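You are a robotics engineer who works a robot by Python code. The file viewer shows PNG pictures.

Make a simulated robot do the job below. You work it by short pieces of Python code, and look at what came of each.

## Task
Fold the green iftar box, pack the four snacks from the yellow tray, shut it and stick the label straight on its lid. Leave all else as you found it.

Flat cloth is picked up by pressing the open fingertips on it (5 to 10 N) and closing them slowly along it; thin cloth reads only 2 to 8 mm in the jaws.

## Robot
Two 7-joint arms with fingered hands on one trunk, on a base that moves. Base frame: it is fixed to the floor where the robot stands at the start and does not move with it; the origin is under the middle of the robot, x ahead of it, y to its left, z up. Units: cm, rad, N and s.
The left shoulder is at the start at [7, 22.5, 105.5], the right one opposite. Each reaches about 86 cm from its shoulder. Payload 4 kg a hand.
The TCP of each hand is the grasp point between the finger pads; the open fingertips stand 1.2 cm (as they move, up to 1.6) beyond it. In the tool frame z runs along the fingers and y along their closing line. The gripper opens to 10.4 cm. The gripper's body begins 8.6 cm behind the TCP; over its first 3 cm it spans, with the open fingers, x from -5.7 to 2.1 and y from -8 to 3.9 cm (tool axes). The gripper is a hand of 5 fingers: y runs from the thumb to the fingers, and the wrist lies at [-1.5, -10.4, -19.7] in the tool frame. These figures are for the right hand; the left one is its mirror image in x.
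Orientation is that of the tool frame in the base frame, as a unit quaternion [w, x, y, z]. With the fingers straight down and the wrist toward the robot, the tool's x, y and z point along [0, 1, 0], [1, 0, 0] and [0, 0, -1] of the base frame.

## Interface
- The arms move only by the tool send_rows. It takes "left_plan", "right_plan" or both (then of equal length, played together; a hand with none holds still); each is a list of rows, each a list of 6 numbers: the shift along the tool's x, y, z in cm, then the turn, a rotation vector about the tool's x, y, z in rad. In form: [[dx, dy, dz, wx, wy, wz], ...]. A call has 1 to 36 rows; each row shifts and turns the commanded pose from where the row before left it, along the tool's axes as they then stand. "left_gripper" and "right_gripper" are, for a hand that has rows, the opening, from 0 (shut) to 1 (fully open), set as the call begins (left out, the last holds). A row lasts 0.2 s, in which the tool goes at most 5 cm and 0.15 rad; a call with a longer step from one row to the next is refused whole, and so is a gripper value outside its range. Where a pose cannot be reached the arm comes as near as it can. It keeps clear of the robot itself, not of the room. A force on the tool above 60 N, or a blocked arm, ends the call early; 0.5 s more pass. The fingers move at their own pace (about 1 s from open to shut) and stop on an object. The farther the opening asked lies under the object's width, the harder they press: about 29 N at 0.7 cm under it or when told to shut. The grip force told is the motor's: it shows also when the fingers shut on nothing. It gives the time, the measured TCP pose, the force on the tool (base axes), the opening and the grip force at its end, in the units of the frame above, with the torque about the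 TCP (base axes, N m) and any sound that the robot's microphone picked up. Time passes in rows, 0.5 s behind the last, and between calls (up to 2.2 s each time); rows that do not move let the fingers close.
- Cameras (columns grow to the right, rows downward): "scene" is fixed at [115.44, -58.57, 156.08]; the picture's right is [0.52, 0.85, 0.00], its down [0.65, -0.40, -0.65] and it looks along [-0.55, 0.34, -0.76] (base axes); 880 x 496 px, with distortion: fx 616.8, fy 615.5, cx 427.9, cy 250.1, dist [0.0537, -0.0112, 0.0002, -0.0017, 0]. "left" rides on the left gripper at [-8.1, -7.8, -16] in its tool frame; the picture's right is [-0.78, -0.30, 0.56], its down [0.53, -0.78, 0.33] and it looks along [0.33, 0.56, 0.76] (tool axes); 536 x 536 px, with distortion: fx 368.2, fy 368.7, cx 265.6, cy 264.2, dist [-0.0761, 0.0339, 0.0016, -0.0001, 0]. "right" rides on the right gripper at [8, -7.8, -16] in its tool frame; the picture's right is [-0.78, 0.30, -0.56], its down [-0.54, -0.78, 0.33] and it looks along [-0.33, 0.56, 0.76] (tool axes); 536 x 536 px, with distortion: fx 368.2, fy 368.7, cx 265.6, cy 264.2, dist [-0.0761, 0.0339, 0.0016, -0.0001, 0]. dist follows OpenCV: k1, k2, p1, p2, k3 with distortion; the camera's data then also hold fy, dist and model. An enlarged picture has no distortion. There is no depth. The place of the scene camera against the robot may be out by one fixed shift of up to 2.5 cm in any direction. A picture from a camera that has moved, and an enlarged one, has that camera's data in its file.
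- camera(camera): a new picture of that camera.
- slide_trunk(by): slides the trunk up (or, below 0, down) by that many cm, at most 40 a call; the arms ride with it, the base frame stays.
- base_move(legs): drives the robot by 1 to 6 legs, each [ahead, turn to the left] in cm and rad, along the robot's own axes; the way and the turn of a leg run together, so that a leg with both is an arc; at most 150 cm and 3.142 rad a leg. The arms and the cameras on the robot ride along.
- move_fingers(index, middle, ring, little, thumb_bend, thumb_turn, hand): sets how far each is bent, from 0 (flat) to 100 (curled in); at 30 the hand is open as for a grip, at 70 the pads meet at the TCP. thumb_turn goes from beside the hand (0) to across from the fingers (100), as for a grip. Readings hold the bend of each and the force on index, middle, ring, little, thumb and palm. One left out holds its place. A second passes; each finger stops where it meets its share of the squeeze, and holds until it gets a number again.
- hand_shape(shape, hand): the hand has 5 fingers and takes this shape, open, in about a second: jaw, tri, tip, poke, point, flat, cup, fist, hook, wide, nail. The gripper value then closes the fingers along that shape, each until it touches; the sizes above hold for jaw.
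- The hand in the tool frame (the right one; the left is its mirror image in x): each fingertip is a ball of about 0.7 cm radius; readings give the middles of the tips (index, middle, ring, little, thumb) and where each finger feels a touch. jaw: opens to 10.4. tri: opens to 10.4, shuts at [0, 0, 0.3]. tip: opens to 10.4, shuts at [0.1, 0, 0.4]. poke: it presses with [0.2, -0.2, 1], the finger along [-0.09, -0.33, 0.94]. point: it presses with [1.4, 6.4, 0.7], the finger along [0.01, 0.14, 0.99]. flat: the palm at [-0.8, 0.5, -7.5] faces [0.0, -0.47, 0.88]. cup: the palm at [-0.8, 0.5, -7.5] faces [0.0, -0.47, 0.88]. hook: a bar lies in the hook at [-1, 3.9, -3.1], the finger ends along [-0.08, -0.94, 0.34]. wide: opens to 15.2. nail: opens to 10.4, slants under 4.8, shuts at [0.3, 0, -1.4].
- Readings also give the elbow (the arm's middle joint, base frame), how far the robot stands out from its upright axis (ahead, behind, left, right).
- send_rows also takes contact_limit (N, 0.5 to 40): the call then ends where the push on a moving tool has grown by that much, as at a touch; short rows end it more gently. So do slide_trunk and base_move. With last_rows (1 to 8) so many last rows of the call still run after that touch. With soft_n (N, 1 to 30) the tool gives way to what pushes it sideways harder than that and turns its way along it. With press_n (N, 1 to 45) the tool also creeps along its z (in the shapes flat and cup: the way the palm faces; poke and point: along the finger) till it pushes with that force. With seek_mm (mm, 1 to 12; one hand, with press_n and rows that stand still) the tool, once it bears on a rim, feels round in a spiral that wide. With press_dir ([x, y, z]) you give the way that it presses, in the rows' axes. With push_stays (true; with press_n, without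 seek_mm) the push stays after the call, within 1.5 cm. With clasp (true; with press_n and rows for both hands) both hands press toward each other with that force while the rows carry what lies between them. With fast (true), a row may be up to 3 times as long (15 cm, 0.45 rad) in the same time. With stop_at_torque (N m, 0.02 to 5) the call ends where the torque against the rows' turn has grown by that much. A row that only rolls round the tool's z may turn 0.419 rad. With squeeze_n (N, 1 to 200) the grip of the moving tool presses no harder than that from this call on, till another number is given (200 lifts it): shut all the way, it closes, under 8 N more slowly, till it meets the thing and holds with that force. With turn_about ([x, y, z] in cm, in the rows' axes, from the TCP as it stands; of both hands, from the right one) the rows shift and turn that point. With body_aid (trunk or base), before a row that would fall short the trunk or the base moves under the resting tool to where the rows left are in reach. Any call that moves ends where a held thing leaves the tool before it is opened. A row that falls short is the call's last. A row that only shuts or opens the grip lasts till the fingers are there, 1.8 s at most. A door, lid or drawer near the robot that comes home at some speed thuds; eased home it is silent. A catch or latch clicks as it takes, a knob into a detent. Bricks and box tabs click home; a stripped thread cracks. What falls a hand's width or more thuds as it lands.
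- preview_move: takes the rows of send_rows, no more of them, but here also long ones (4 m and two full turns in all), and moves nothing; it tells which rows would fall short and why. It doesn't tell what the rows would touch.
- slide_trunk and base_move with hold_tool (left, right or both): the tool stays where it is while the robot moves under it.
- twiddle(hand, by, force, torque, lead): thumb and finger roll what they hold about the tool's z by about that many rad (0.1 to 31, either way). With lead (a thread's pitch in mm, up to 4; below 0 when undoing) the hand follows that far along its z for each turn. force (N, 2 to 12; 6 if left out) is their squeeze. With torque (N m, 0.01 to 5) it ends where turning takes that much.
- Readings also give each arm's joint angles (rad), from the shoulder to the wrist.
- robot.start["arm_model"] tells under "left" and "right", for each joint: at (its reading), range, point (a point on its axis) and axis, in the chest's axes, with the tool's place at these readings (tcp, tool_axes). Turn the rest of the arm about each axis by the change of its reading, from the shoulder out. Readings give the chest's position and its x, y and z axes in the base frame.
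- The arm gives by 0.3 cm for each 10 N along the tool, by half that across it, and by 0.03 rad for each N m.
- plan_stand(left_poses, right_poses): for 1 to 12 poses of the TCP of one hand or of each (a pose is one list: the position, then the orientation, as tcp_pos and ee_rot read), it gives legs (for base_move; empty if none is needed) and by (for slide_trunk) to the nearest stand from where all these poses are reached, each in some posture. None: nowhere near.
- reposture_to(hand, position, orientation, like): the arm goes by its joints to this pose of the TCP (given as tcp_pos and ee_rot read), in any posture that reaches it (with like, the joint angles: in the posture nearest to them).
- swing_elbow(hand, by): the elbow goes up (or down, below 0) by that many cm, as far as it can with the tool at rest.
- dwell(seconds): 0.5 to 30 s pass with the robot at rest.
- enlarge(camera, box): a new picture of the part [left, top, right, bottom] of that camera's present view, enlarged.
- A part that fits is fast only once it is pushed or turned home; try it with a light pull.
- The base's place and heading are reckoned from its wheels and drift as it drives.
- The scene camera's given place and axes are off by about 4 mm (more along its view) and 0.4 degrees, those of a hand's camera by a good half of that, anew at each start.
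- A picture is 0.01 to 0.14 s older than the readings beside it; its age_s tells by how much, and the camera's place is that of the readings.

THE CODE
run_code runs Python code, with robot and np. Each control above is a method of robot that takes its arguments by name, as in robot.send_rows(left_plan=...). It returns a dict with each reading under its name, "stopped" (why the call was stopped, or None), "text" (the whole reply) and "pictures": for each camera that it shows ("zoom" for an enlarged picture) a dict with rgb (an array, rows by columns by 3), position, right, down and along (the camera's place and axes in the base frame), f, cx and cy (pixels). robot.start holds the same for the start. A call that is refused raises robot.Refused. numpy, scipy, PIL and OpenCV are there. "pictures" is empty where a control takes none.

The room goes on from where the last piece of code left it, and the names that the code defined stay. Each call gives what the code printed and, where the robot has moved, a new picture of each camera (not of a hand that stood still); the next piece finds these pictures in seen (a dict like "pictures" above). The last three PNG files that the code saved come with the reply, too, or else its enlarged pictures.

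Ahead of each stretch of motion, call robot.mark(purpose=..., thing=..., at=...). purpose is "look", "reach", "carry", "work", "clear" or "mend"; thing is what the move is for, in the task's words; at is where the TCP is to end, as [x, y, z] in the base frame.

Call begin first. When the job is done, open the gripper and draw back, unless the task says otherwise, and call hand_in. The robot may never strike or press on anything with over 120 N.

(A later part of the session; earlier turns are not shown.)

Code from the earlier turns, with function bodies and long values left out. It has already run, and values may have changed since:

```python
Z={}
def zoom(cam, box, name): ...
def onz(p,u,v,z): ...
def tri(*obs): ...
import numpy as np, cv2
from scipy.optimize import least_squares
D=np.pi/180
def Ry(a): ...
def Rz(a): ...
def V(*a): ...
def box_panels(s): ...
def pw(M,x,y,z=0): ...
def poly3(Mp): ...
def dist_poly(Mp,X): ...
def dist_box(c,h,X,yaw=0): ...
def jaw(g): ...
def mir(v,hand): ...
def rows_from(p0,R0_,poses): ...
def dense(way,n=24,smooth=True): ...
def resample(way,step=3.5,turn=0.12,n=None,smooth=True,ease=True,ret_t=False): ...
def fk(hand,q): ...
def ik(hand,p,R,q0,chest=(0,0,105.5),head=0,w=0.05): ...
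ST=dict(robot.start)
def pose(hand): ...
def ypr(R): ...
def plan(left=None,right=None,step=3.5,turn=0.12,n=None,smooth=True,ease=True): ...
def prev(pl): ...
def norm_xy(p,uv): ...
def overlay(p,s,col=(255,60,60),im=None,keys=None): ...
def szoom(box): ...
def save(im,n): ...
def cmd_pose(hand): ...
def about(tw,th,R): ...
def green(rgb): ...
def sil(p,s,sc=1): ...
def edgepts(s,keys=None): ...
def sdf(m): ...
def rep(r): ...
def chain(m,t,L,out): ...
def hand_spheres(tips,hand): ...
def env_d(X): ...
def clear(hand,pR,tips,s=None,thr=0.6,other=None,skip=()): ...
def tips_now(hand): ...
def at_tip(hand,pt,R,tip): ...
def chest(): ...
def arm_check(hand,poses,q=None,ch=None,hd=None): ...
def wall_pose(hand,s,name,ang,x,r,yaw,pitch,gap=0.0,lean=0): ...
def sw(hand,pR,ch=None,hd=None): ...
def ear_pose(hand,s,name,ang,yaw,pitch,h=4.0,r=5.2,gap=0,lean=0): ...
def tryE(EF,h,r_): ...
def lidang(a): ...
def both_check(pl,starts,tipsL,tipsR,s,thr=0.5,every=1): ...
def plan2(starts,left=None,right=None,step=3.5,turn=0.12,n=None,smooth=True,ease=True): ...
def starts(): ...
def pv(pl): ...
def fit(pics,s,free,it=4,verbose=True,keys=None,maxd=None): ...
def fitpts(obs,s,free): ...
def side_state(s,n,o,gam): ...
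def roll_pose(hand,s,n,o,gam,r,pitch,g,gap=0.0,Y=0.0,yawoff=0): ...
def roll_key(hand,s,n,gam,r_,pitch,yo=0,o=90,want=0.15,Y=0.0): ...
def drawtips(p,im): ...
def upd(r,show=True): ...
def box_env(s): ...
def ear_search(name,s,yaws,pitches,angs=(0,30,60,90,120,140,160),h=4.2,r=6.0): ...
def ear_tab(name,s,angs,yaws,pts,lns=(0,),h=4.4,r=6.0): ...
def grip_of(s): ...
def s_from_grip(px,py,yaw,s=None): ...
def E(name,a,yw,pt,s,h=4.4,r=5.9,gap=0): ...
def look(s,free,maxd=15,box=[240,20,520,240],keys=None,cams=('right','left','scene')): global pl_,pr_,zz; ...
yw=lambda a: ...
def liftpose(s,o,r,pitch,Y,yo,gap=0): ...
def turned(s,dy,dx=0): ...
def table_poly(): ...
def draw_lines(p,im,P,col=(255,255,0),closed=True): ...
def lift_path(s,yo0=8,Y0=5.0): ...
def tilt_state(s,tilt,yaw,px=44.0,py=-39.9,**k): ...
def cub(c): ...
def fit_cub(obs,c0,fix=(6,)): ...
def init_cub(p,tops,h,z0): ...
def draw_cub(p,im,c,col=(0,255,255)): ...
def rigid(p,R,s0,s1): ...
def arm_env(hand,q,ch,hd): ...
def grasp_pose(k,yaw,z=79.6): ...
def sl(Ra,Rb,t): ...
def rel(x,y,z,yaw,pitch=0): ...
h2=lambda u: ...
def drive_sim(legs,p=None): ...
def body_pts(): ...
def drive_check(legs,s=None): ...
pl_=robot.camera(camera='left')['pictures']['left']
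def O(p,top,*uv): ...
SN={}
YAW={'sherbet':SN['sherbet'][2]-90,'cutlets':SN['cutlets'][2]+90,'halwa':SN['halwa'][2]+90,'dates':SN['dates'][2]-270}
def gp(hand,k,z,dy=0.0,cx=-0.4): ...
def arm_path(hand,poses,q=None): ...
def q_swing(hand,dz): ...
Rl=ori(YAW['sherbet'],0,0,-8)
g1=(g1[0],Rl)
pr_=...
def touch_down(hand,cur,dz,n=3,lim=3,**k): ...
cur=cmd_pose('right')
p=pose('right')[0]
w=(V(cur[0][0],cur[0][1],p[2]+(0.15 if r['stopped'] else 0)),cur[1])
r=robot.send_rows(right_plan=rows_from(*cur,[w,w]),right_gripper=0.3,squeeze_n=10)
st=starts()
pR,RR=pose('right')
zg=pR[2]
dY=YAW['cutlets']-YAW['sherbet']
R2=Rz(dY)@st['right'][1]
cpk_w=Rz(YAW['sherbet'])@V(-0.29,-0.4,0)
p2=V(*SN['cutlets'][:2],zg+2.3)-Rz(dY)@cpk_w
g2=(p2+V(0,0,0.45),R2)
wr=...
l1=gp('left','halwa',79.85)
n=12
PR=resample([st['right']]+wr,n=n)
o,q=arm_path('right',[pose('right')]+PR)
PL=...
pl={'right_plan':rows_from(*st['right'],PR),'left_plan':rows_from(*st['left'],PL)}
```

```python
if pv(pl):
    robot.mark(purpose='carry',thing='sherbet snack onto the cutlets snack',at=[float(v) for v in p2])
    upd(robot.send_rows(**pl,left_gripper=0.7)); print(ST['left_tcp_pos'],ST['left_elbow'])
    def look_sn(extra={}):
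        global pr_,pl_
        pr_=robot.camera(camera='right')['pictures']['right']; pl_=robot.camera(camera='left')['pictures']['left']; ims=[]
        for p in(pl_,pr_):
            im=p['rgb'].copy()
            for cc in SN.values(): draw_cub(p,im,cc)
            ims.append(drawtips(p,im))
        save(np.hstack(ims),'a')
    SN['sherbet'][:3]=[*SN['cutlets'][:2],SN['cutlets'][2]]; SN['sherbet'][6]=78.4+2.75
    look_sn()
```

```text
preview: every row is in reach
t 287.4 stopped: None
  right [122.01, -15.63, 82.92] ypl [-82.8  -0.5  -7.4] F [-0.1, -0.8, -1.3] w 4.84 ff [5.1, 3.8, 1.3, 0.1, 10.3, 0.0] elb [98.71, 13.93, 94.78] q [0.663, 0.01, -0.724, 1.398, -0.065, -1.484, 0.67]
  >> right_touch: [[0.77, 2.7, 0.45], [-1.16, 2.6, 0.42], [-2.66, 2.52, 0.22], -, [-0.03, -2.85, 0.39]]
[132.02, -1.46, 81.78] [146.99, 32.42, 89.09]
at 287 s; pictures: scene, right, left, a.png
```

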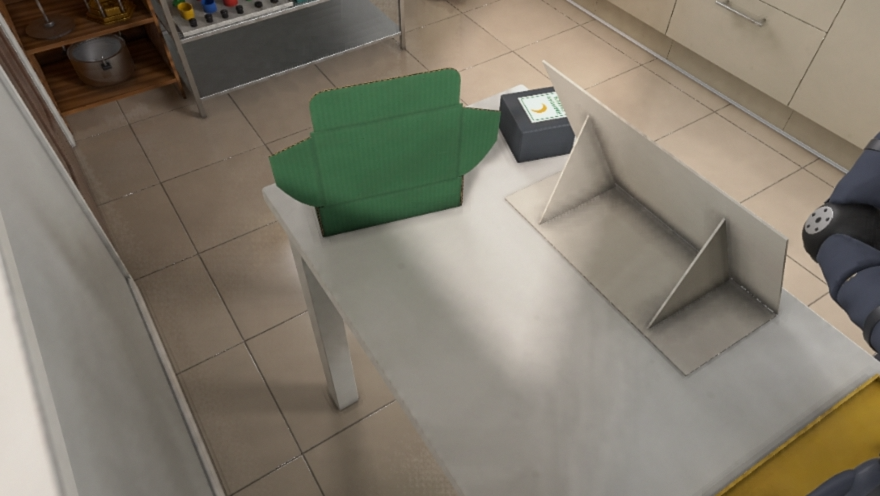

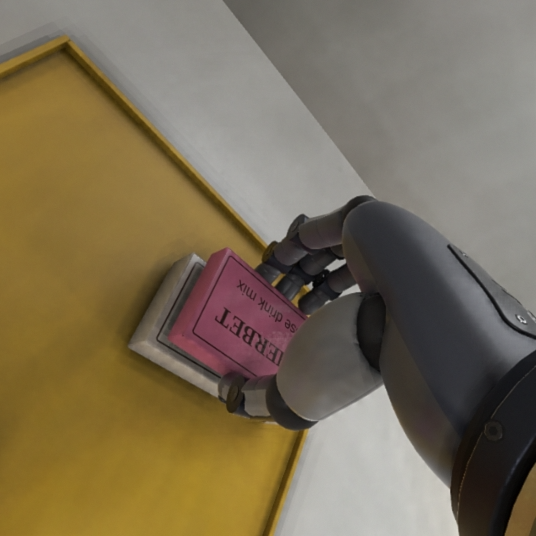

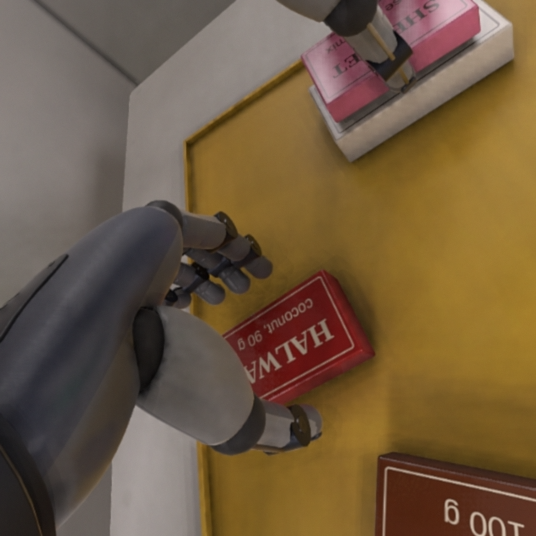

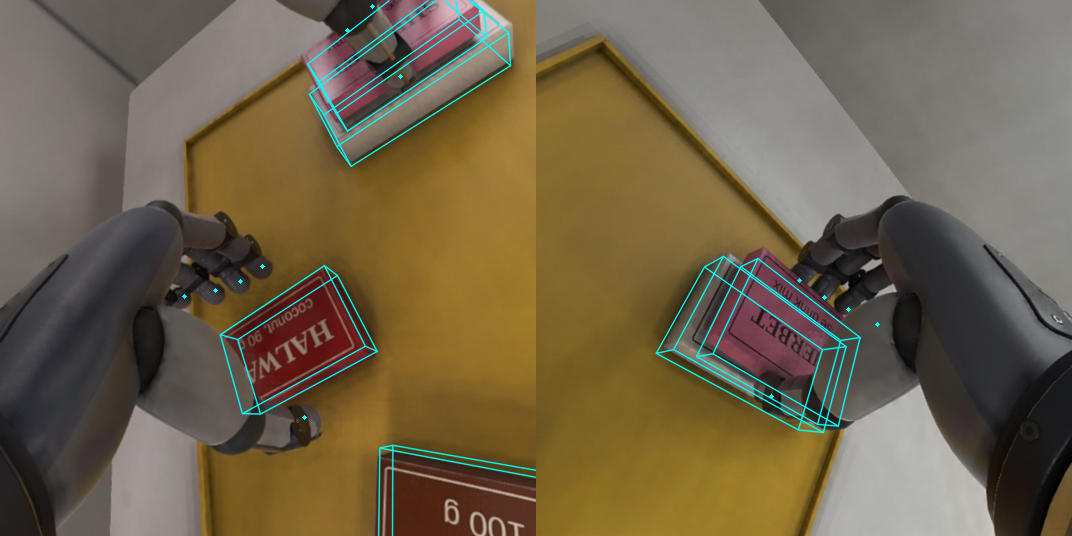

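```python
a=zoom('left',[290,0,530,240],'t_l1'); c=zoom('right',[110,220,330,440],'t_r'); b=zoom('left',[200,250,440,490],'t_l2')
save(cv2.resize(a['rgb'],None,fx=2,fy=2,interpolation=cv2.INTER_CUBIC),'a'); save(cv2.resize(c['rgb'],None,fx=2,fy=2,interpolation=cv2.INTER_CUBIC),'b');save(cv2.resize(b['rgb'],None,fx=2,fy=2,interpolation=cv2.INTER_CUBIC),'c')
```

```text
t_l1 (536, 536, 3) 780.4 -51.5 587.1
t_r (536, 536, 3) 877.2 380.0 107.2
t_l2 (536, 536, 3) 797.0 145.5 31.7
at 287 s; pictures: a.png, b.png, c.png
```

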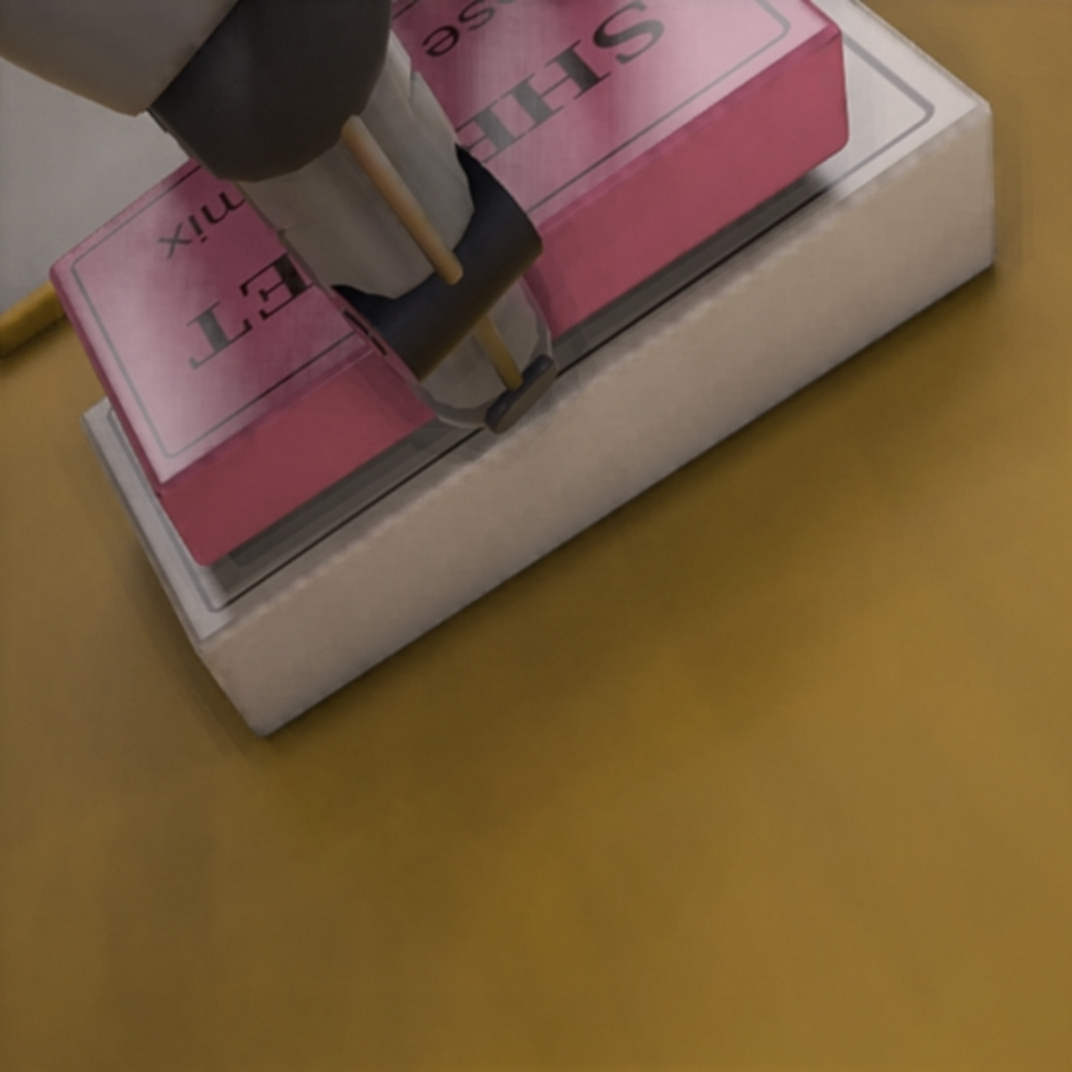

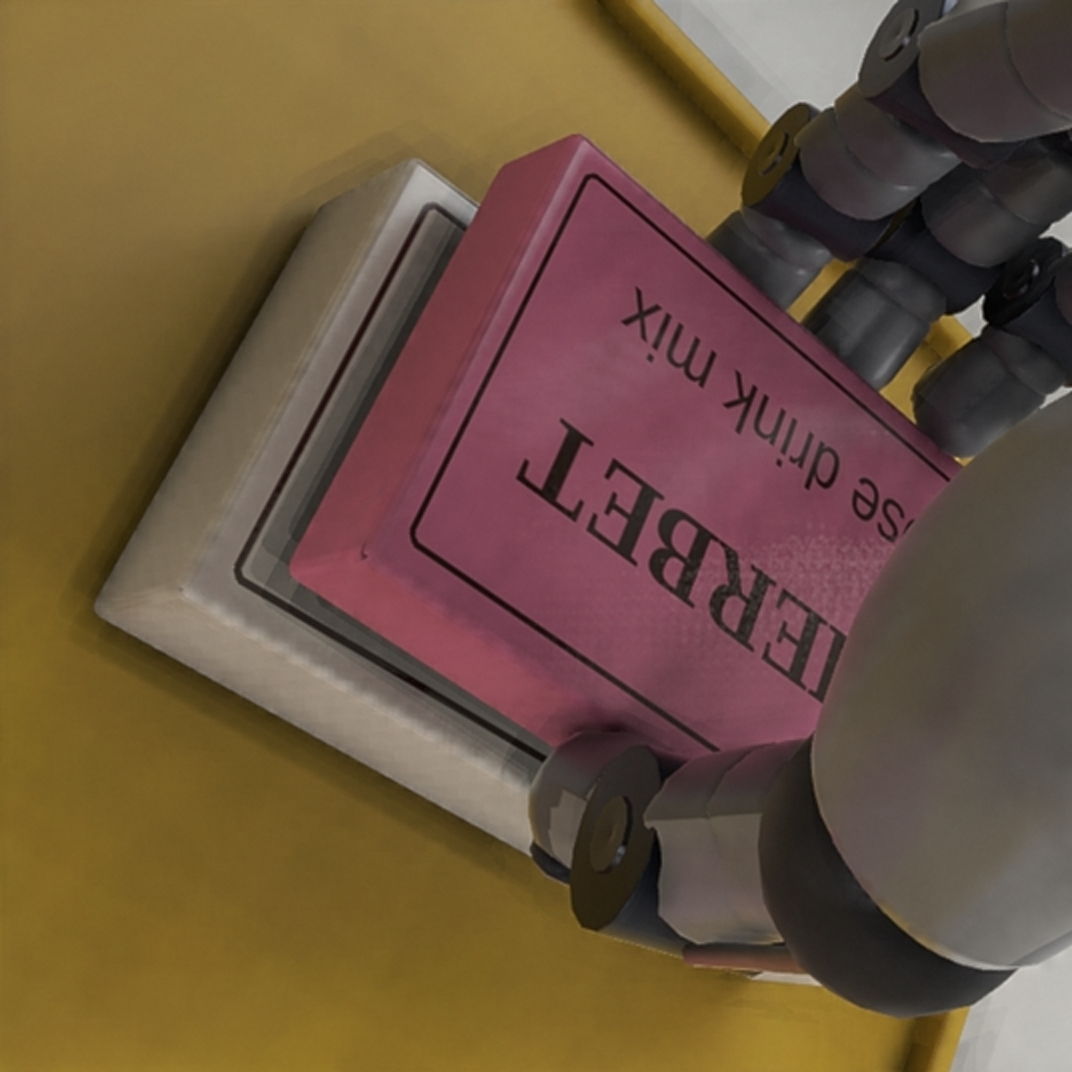

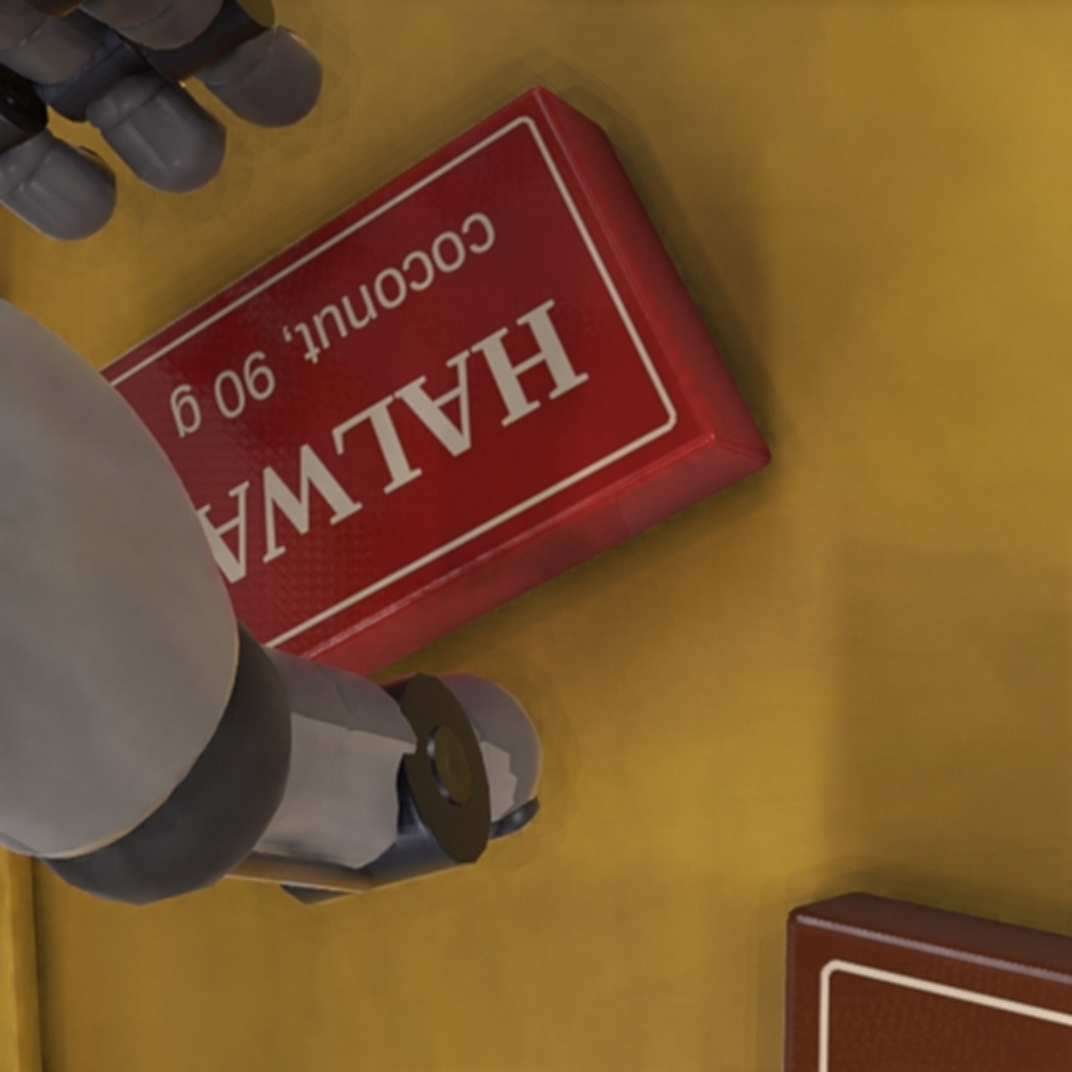

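```python
a,c,b=Z['t_l1'],Z['t_r'],Z['t_l2']
Rc_=Rz(YAW['cutlets'])
pts={'cut_near_top':((201,648),(183,592)),'cut_far_top':((82,415),(414,158)),'cut_near_bot':((262,739),(94,607)),'sh_near_top':((157,490),(370,552)),'sh_far_top':((48,272),(578,133)),'sh_near_bot':((204,569),(290,570))}
for k,(u,v) in pts.items():
    X,e=tri((a,*h2(u)),(c,*h2(v))); print(k,X,e,((X-V(*SN['cutlets'][:2],0))@Rc_).round(2))
for k,u,zz_ in(('cut_r_top',(991,104),80.7),('sh_r_top',(839,31),83.0)):
    X=onz(a,*h2(u),zz_); print(k,((X-V(*SN['cutlets'][:2],0))@Rc_).round(2))
pL,RL=pose('left')
for u in[(540,86),(714,440),(100,372),(270,662)]: print('halwa in tool',((onz(b,*h2(u),80.2)-pL)@RL).round(2))
print(ST['left_fingertips'])
print(onz(b,*h2((790,916)),80.4),cub(SN['dates'])[:4].round(2))
```

```text
cut_near_top [126.18 -12.33  80.65] [0.07, 0.07] [-2.4   5.03 80.65]
cut_far_top [126.91 -17.83  80.86] [0.0, 0.0] [ 3.15  5.05 80.86]
cut_near_bot [126.21 -12.41  78.17] [0.09, 0.09] [-2.32  5.05 78.17]
sh_near_top [125.62 -12.88  83.05] [0.05, 0.05] [-1.92  4.4  83.05]
sh_far_top [126.21 -17.97  83.21] [0.0, 0.0] [ 3.2   4.34 83.21]
sh_near_bot [125.65 -12.87  81.44] [0.07, 0.07] [-1.93  4.43 81.44]
cut_r_top [-2.44 -5.63 80.7 ]
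sh_r_top [-2.48 -4.08 83.  ]
halwa in tool [-3.5   2.47  1.55]
halwa in tool [-3.5  -2.56  1.58]
halwa in tool [4.27 2.44 1.59]
halwa in tool [ 2.9  -2.42  1.61]
[[-0.59, 4.28, 0.46], [1.13, 4.25, 0.42], [2.77, 4.47, -0.02], [4.24, 4.49, -1.21], [0.0, -4.44, 0.15]]
[128.44   4.98  80.4 ] [[118.9    7.3   80.4 ]
 [128.29   4.62  80.4 ]
 [129.82   9.98  80.4 ]
 [120.42  12.66  80.4 ]]
at 287 s; pictures: none, as the robot has not moved
```

```python
st=starts()
R3=Rz(3.8)@st['right'][1]; p3=st['right'][0]+Rc_@V(0,-0.4,0); p3[2]=pose('right')[0][2]-0.78+(st['right'][0][2]-pose('right')[0][2])
RL2=Rz(-3.8)@st['left'][1]; l1=(V(st['left'][0][0],st['left'][0][1],79.95),RL2)
PR=[(p3+V(0,0,0.6),sl(st['right'][1],R3,0.7)),(p3+V(0,0,0.3),R3),(p3,R3)]
PL=resample([st['left'],l1],n=3,ease=False)
r=robot.send_rows(right_plan=rows_from(*st['right'],PR),left_plan=rows_from(*st['left'],PL),contact_limit=4); upd(r,False)
print(r['stopped'],ST['right_tcp_pos'],ST['right_force'],ST['left_tcp_pos'],ST['left_force'])
```

```text
!! stopped in row 3 (right hand): the force on the tool changed by as much as was asked; the commanded pose now lies on the row's line, as far along as the tool got []
stopped in row 3 (right hand): the force on the tool changed by as much as was asked; the commanded pose now lies on the row's line, as far along as the tool got [121.66, -15.64, 82.39] [-0.1, 0.5, 1.2] [132.16, -1.24, 79.93] [0.3, 0.1, -0.3]
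at 289 s; pictures: scene, right, left
```

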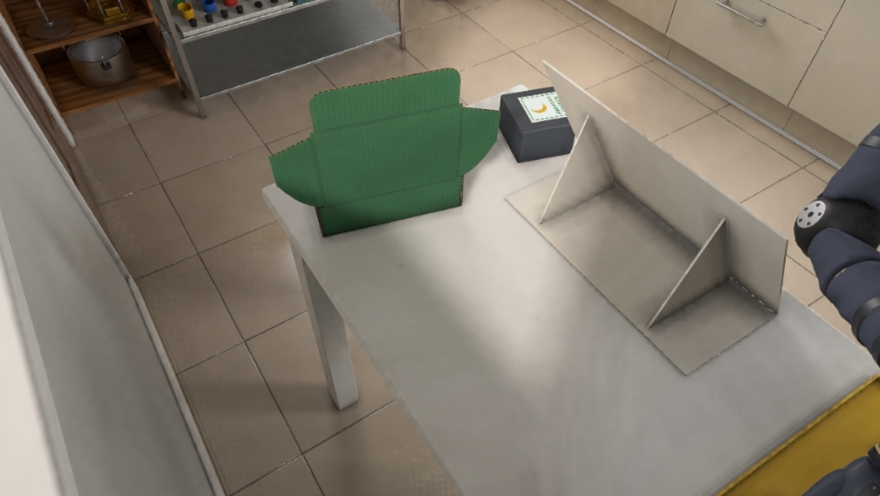

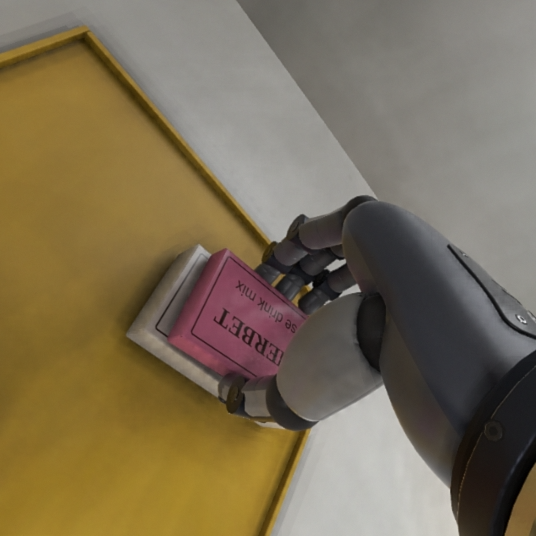

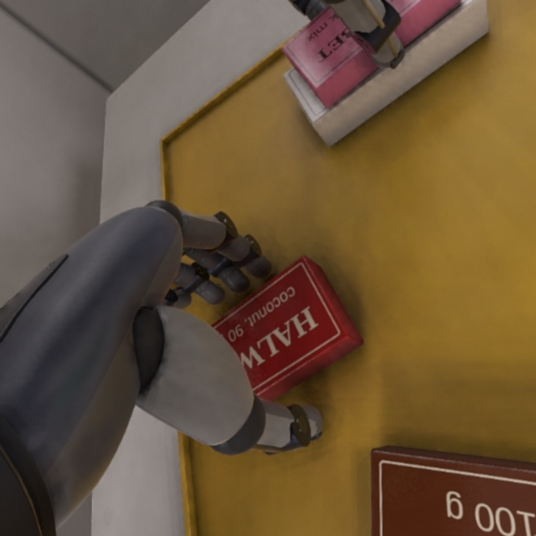

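```python
print(ST['right_elbow'],ST['right_joint angles'])
st=starts()
p4=st['right'][0]+Rc_@V(-0.1,0,0); p4[2]=80.02
o,q=arm_path('right',[pose('right'),(p4,st['right'][1])]); print(o)
if o[-1][1]>2.5:
    robot.mark(purpose='reach',thing='cutlets snack with the sherbet on it, and the halwa snack',at=[float(v) for v in p4])
    PR=[st['right'],st['right']]+resample([st['right'],(p4,st['right'][1])],n=3,ease=False)
    r=robot.send_rows(right_plan=rows_from(*st['right'],PR),left_plan=[[0]*6]*5,right_gripper=0.75,left_gripper=0.28,squeeze_n=10); upd(r)
    print(ST['left_gripper_width'],ST['left_finger forces'],ST['left_force'])
```

```text
[97.74, 13.76, 94.82] [0.661, 0.047, -0.744, 1.408, -0.012, -1.436, 0.625]
[(np.float64(0.0), 3.2, 38.4, 95.0, array([98., 14., 95.])), (np.float64(0.0), 3.1, 38.5, 94.0, array([97., 15., 94.]))]
t 291.4 stopped: None
  right [121.61, -15.62, 80.07] ypl [-78.8  -0.5  -7.4] F [-0.8, -0.1, -0.4] w 8.02 ff [0.0, 0.0, 0.0, 0.0, 0.0, 0.0] elb [97.39, 15.08, 94.21] q [0.635, 0.049, -0.75, 1.37, -0.028, -1.379, 0.637]
  >> left_touch: [[-0.68, 2.39, 0.36], [1.12, 2.28, 0.32], [2.72, 2.19, 0.08], -, [0.04, -2.55, 0.34]]
4.43 [5.7, 2.2, 1.2, 0.1, 9.2, 0.0] [0.1, 0.4, -0.1]
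at 291 s; pictures: scene, right, left
```

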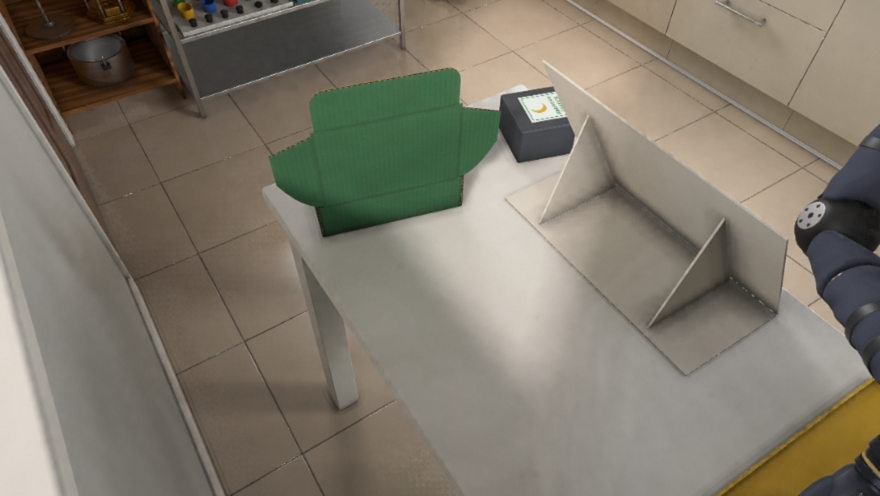

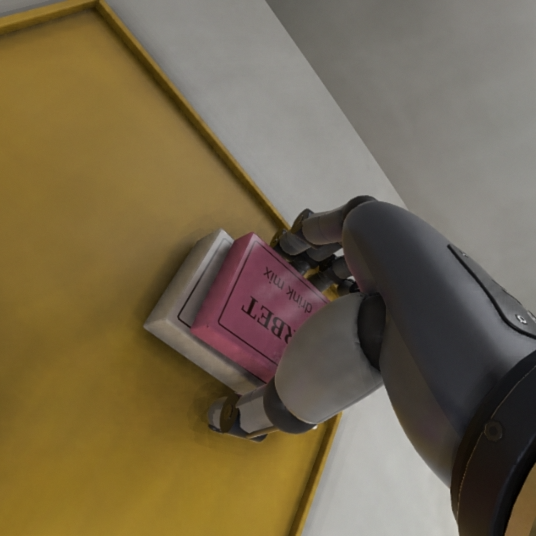

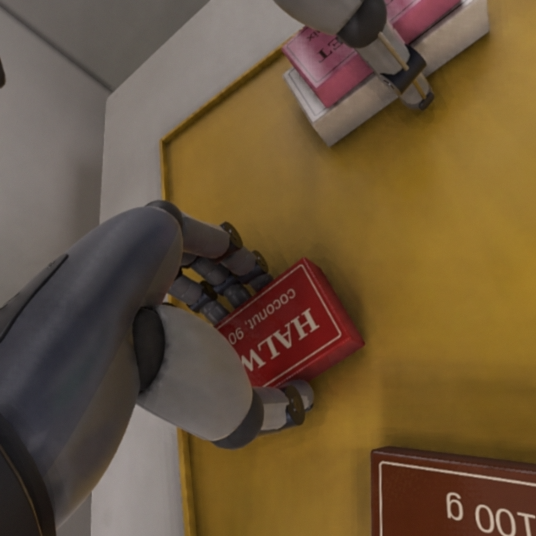

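```python
SN['dates'][:2]+=V(0.15,0.25)
st=starts(); pL,RL=pose('left')
dY=YAW['dates']-YAW['halwa']; R2=Rz(dY)@st['left'][1]
p2=V(*SN['dates'][:2],st['left'][0][2]+2.0)-R2@V(0.3,-0.1,0); p2[2]=st['left'][0][2]+2.0
wl=[(st['left'][0]+V(0,0,3.0),st['left'][1]),((st['left'][0]+p2)/2+V(0,0,3.2),sl(st['left'][1],R2,0.55)),(p2+V(0,0,1.8),R2),(p2+V(0,0,0.7),R2)]
PL=resample([st['left']]+wl,n=9)
pl={'left_plan':rows_from(*st['left'],PL),'right_plan':[[0]*6]*9}
both_check(pl,st,jaw(0.45),jaw(0.55),None,thr=1.0)
if pv(pl):
    robot.mark(purpose='carry',thing='halwa snack onto the dates snack',at=[float(v) for v in p2])
    upd(robot.send_rows(**pl,right_gripper=0.33,squeeze_n=12)); print(ST['left_tcp_pos'],ST['left_elbow'],ST['left_finger forces'])
    SN['halwa'][:3]=[*SN['dates'][:2],SN['dates'][2]]; SN['halwa'][6]=78.4+2.7; SN['sherbet'][6]=80.7
    look_sn()
    b=zoom('left',[180,220,440,480],'t_l2'); save(cv2.resize(b['rgb'],None,fx=2,fy=2,interpolation=cv2.INTER_CUBIC),'c')
```

```text
1 L {} R {'index_tip/table': 0.9}
2 L {'palm/otherhand': 0.4, 'index/otherhand': 0.9} R {'cam/otherhand': 0.4, 'index_tip/table': 0.9}
3 L {'palm/otherhand': 0.8, 'index/otherhand': 0.8, 'middle/otherhand': 0.9} R {'cam/otherhand': 0.8, 'index_tip/table': 0.9}
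4 L {} R {'index_tip/table': 0.9}
5 L {} R {'index_tip/table': 0.9}
6 L {} R {'index_tip/table': 0.9}
7 L {} R {'index_tip/table': 0.9}
8 L {} R {'index_tip/table': 0.9}
9 L {} R {'index_tip/table': 0.9}
preview: every row is in reach
t 293.5 stopped: None
  right [121.64, -15.61, 80.05] ypl [-78.7  -0.5  -7.4] F [0.1, 0.4, 0.2] w 5.06 ff [5.0, 5.0, 1.8, 0.1, 11.8, 0.1] elb [97.39, 15.08, 94.21] q [0.635, 0.049, -0.75, 1.37, -0.028, -1.379, 0.637]
  >> left_touch: [[-0.62, 2.43, 0.43], [1.16, 2.25, 0.34], [2.78, 2.2, 0.11], -, [0.11, -2.58, 0.3]] | right_touch: [[0.54, 2.76, 0.35], [-1.17, 2.63, 0.43], [-2.7, 2.45, -0.03], -, [-0.02, -3.12, 0.34]]
[124.31, 9.01, 82.58] [149.77, 37.35, 89.29] [6.6, 2.8, 1.5, 0.0, 11.1, 0.0]
t_l2 (536, 536, 3) 736.9 175.4 90.6
at 294 s; pictures: scene, right, left, a.png, t_l2.png, c.png
```

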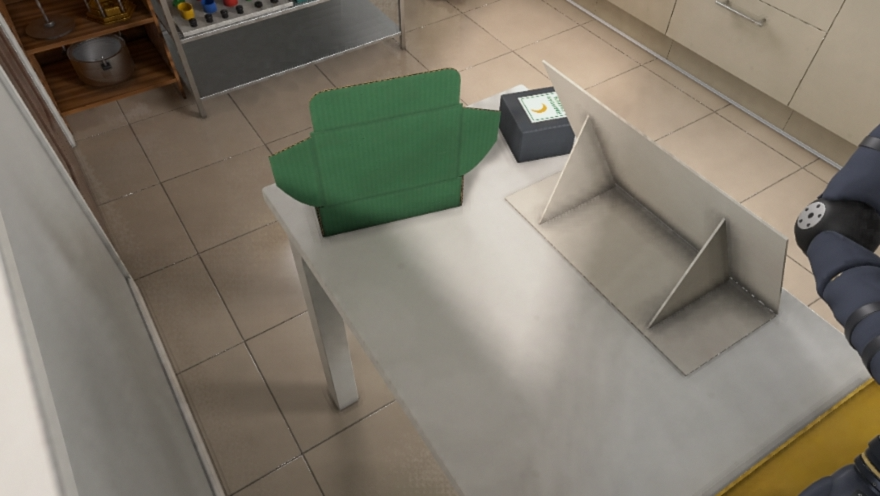

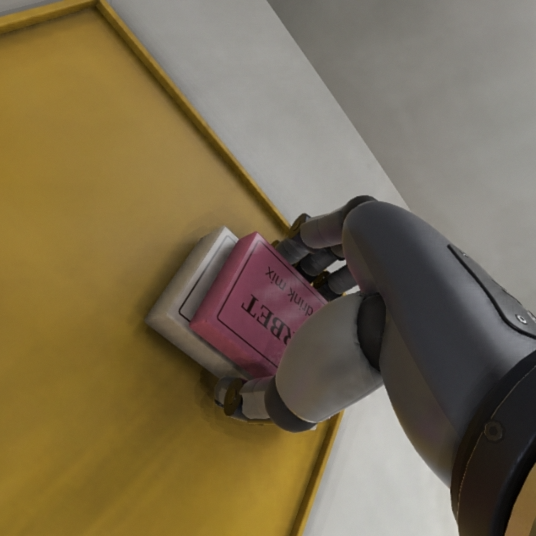

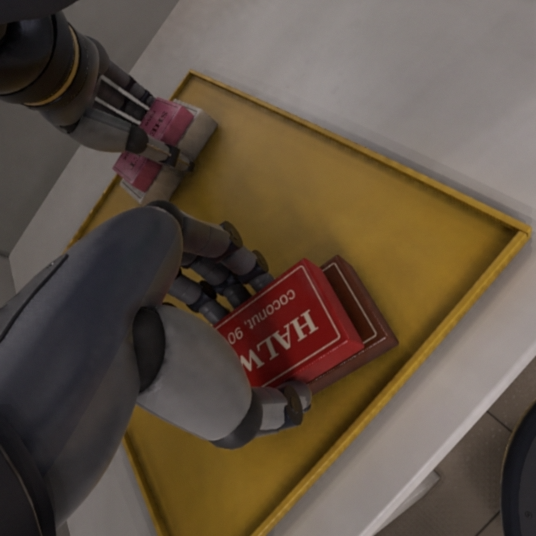

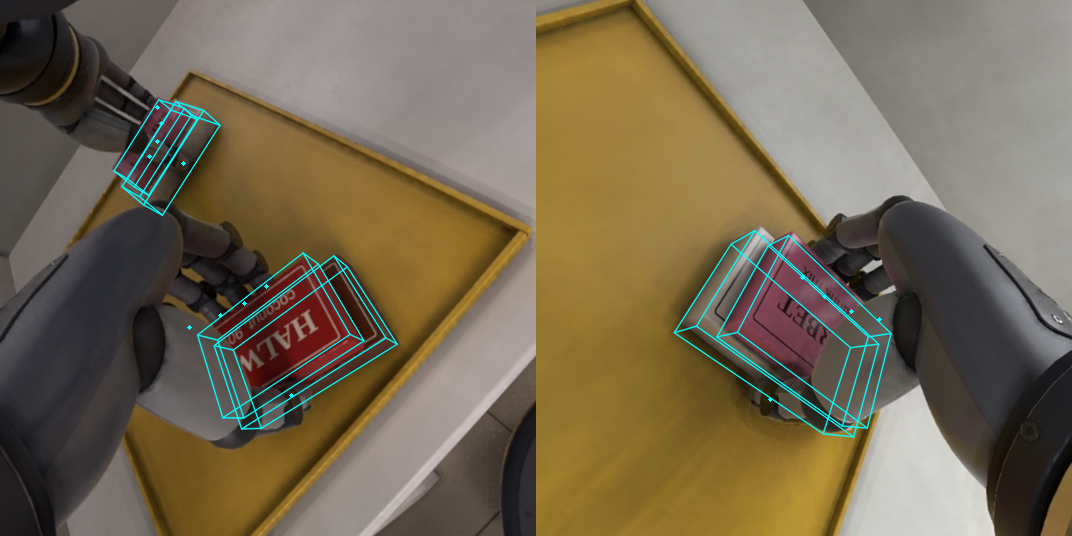

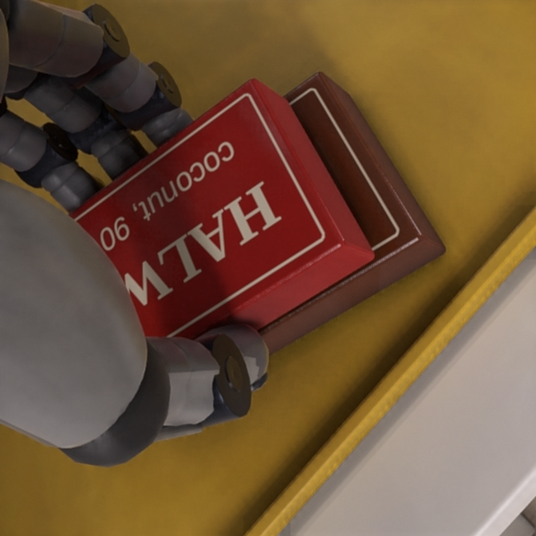

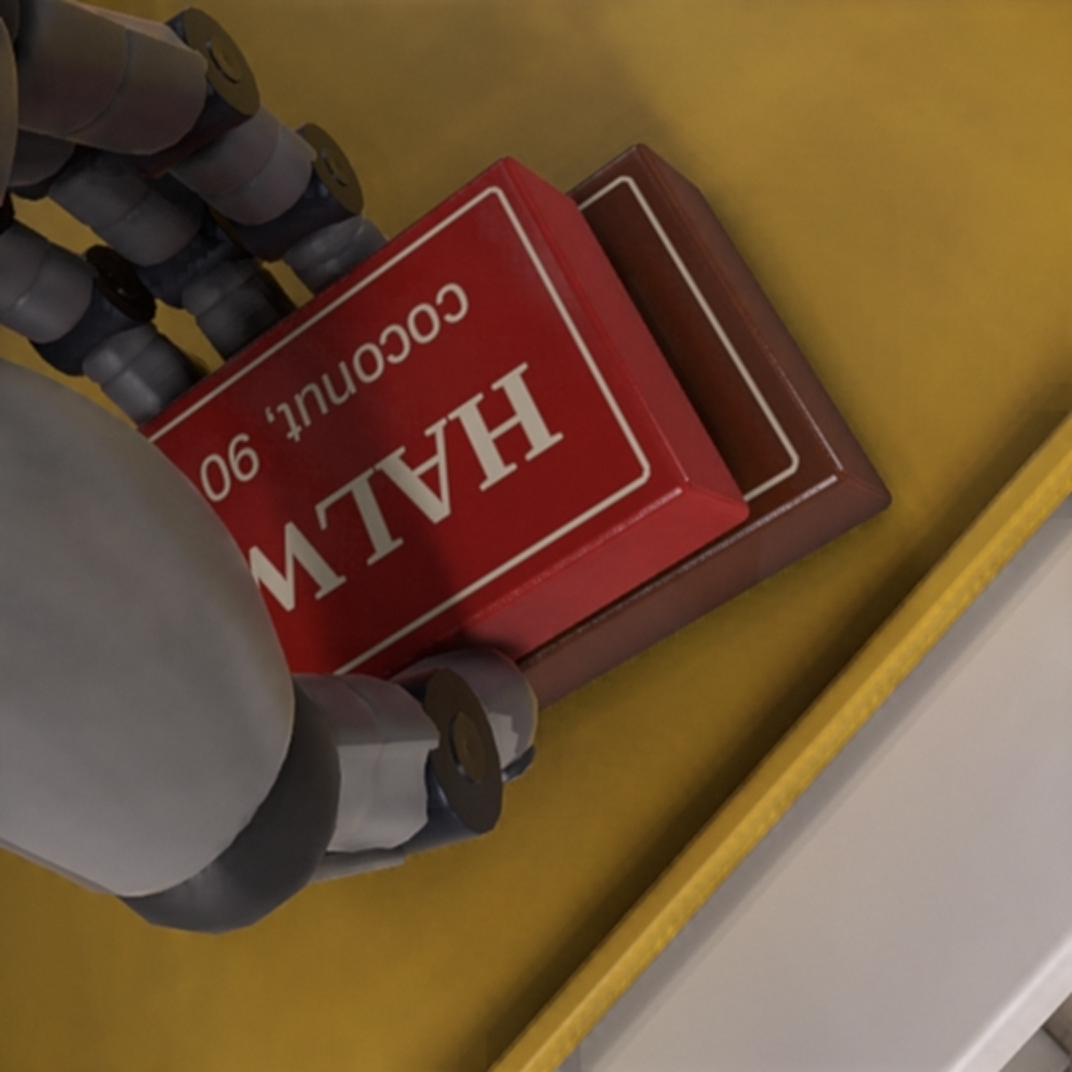

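```python
b=Z['t_l2']; pL,RL=pose('left')
T_=lambda u,z_:((onz(b,*h2(u),z_)-pL)@RL).round(2)
print('dates top',T_((639,143),80.4),T_((838,477),80.4),T_((540,665),80.4),'bot',T_((891,501),78.4),T_((545,708),78.4))
print('halwa top',T_((506,156),82.85),T_((686,485),82.85),T_((140,428),82.85),T_((380,672),82.85))
for z_ in(79.2,79.8): print('rim',z_,T_((1072,415),z_),T_((780,745),z_),T_((490,1068),z_))
```

```text
dates top [-4.67  3.11  2.13] [-4.88 -2.36  2.18] [-0.28 -2.69  2.2 ] bot [-4.98 -2.36  4.18] [ 0.76 -2.7   4.21]
halwa top [-3.53  2.57 -0.31] [-3.8  -2.38 -0.27] [ 3.18  2.21 -0.28] [ 0.65 -2.57 -0.24]
rim 79.2 [-7.5  -2.66  3.37] [-2.42 -4.59  3.41] [ 2.98 -6.6   3.45]
rim 79.8 [-7.52 -2.82  2.77] [-2.6  -4.69  2.81] [ 2.63 -6.64  2.85]
at 294 s; pictures: none, as the robot has not moved
```

```python
cur=cmd_pose('left'); R=cur[1]; p0=cur[0]+R@V(-0.1,0.15,0)
W=[(p0-V(0,0,d),R) for d in(0.3,0.55,0.75)]
r=robot.send_rows(left_plan=rows_from(*cur,W),contact_limit=4); upd(r,False); print(ST['left_tcp_pos'],ST['left_force'])
cur=cmd_pose('left'); p4=p0+R@V(-0.1,0.15,0); p4[2]=79.95
robot.mark(purpose='reach',thing='dates snack with the halwa on it',at=[float(v) for v in p4])
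W=[cur,cur]+resample([cur,(p4,R)],n=3,ease=False)
r=robot.send_rows(left_plan=rows_from(*cur,W),left_gripper=0.68,contact_limit=6); upd(r,False); print(r['stopped'],ST['left_tcp_pos'],ST['left_force'],ST['left_finger forces'],ST['left_gripper_width'])
if not r['stopped']:
    w=(p4-R@V(0,0.2,0),R)
    r=robot.send_rows(left_plan=rows_from(p4,R,[w,w,w]),left_gripper=0.33,squeeze_n=12); upd(r); print(ST['left_gripper_width'],ST['left_finger forces'],ST['left_force'])
```

```text
!! stopped in row 3 (left hand): the force on the tool changed by as much as was asked; the commanded pose now lies on the row's line, as far along as the tool got []
[124.16, 8.91, 82.08] [0.4, 0.2, 1.0]
None [123.87, 8.92, 79.83] [-0.3, -0.3, -0.4] [0.1, 0.1, 0.0, 0.0, 0.1, 0.1] 7.05
t 298.4 stopped: None
  right [121.63, -15.6, 80.06] ypl [-78.8  -0.5  -7.6] F [0.0, 0.5, 0.3] w 5.02 ff [4.3, 5.6, 2.3, 0.0, 12.3, 0.1] elb [97.39, 15.08, 94.21] q [0.635, 0.049, -0.75, 1.37, -0.028, -1.379, 0.639]
  >> left_mean force: [0.06, -0.3, 0.16] | left_touch: [[-0.58, 2.71, 0.36], [1.11, 2.58, 0.37], [2.64, 2.47, -0.08], [4.29, 2.34, -0.98], [-0.09, -2.8, 0.26]] | right_mean force: [0.33, 0.09, -0.12] | right_touch: [[0.58, 2.81, 0.3], [-1.02, 2.61, 0.41], [-2.71, 2.61, 0.0], -, [-0.06, -3.11, 0.29]]
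4.95 [5.6, 2.0, 1.9, 0.4, 10.2, 0.1] [0.4, 0.0, 0.1]
at 298 s; pictures: scene, left
```

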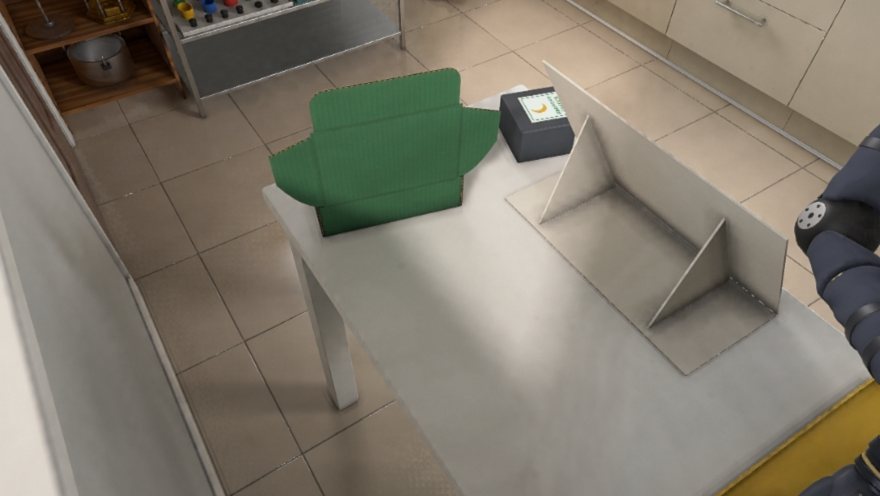

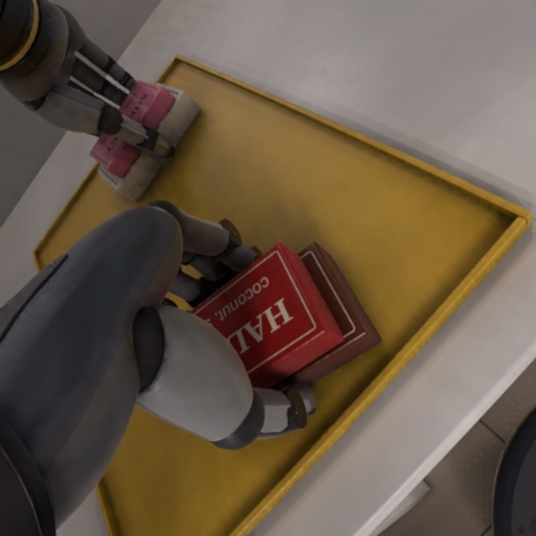

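```python
st=starts(); c,hd=chest()
def relR(hand,x,y,z,dyaw): return V(c[0],c[1],0)+Rz(hd)@V(x,y,z),Rz(dyaw)@st[hand][1]
TR={'right':relR('right',47,-6,93,0),'left':relR('left',44,18,93,8)}
way={'right':[(st['right'][0]+V(0,0,4),st['right'][1]),(st['right'][0]*0.55+TR['right'][0]*0.45+V(0,0,3),st['right'][1]),TR['right']],
     'left':[(st['left'][0]+V(0,0,4),st['left'][1]),(st['left'][0]*0.4+TR['left'][0]*0.6+V(0,0,1),sl(st['left'][1],TR['left'][1],0.6)),TR['left']]}
pl=plan2(st,left=way['left'],right=way['right'],step=2.6)
n=len(pl['left_plan']); PR=resample([st['right']]+way['right'],n=n); PL=resample([st['left']]+way['left'],n=n)
both_check(pl,st,jaw(0.5),jaw(0.5),None,thr=2.5)
for dz in(0,4): print([a_[1] for a_ in arm_path('right',PR,q_swing('right',dz) if dz else None)[0]])
print([a_[2] for a_ in arm_path('left',PL)[0]],n,sw('left',TR['left']),sw('right',TR['right'])); pv(pl)
x0,y0,h0=ST['robot x, y, heading']
def mk(v): return [[-34,-0.70],[v[0],-0.95],[v[1],v[2]],[22,(-14*D)-(h0-0.70-0.95+v[2])]]
so=least_squares(lambda v:np.r_[drive_sim(mk(v))[-1][:2]-V(-7,-11.5),(v[2]-1.62)*30],[45,130,1.6]); legs=mk(so.x); print(np.round(legs,2)); print(drive_sim(legs)[::5].round(1).tolist())
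```

```text
1 L {'middle_tip/table': 2.1, 'index_tip/table': 2.2, 'thumb_tip/table': 2.3, 'ring_tip/table': 2.5} R {'index_tip/table': 2.0, 'middle_tip/table': 2.2, 'thumb_tip/table': 2.4}
[3.3, 3.3, 3.4, 3.8, 4.2, 4.7, 5.3, 5.9, 6.2, 6.7]
[0.8, 0.9, 1.2, 1.6, 2.2, 2.9, 3.7, 4.0, 4.1, 4.2]
[9.0, 9.4, 8.7, 7.3, 5.9, 4.6, 3.5, 2.4, 1.4, 0.9] 10 28.7 35.4
preview: every row is in reach
[[-34.    -0.7 ]
 [194.73  -0.95]
 [-31.41   1.62]
 [ 22.     1.22]]
[[115.5, 47.1, -1.5], [115.4, 55.6, -1.6], [116.7, 64.0, -1.8], [119.5, 72.0, -2.0], [117.3, 69.9, -2.2], [85.0, 33.6, -2.4], [45.0, 6.0, -2.7], [-0.3, -11.4, -2.9], [-37.2, -17.2, -3.0], [-29.8, -14.6, -2.6], [-24.1, -9.3, -2.2], [-20.9, -2.2, -1.8], [-20.4, 3.0, -1.4], [-18.7, -2.2, -1.1], [-15.5, -6.7, -0.8], [-11.1, -9.9, -0.5]]
at 298 s; pictures: scene
```

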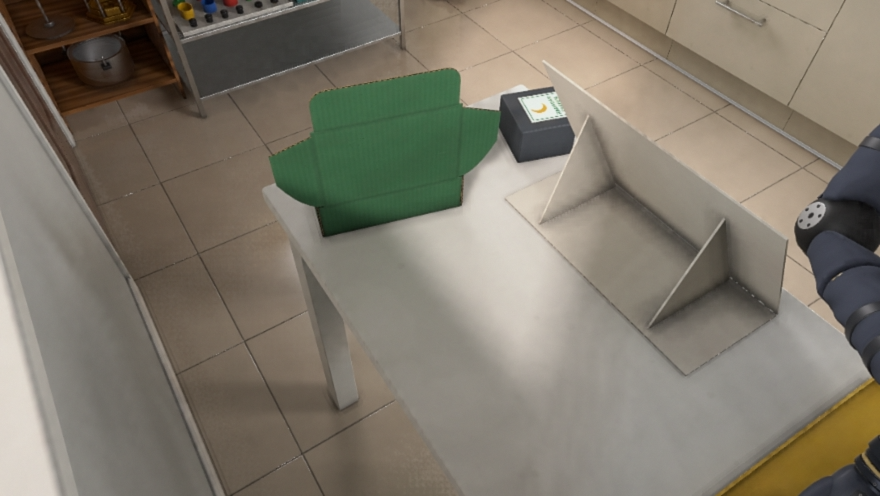

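```python
TR={'right':relR('right',48,-8,93,0),'left':relR('left',45,11.5,92,6)}
way={'right':[(st['right'][0]+V(0,0.5,3.5),st['right'][1]),(st['right'][0]*0.5+TR['right'][0]*0.5+V(0.8,0,2),st['right'][1]),TR['right']],
     'left':[(st['left'][0]+V(0,0,3.5),st['left'][1]),(st['left'][0]*0.4+TR['left'][0]*0.6+V(0.5,0,0.5),sl(st['left'][1],TR['left'][1],0.6)),TR['left']]}
pl=plan2(st,left=way['left'],right=way['right'],step=2.6)
n=len(pl['left_plan']); PR=resample([st['right']]+way['right'],n=n); PL=resample([st['left']]+way['left'],n=n)
both_check(pl,st,jaw(0.5),jaw(0.5),None,thr=2.0)
for dz in(0,2): print([a_[1] for a_ in arm_path('right',PR,q_swing('right',dz) if dz else None)[0]])
print([a_[2] for a_ in arm_path('left',PL)[0]],n,sw('left',TR['left']),sw('right',TR['right'])); ok=pv(pl)
legs=[[-34,-0.70],[25,-np.pi-(h0-0.70)],[55,0],[97.4,np.pi/2],[18,76*D]]; print(drive_sim(legs)[19::20].round(1))
```

```text
1 L {'middle_tip/table': 2.0} R {}
[3.3, 3.4, 3.7, 4.0, 4.4, 4.9, 5.6, 6.2, 6.3]
[1.8, 2.0, 2.2, 2.6, 3.2, 3.9, 4.7, 5.0, 5.1]
[9.0, 9.4, 8.9, 8.0, 7.1, 6.5, 6.0, 5.6, 5.5] 9 30.5 35.3
preview: every row is in reach
[[122.7  78.   -2.1]
 [101.7  66.4  -3.1]
 [ 46.7  66.4  -3.1]
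 [-15.3   4.4  -1.6]
 [ -5.   -8.8  -0.2]]
at 298 s; pictures: scene
```

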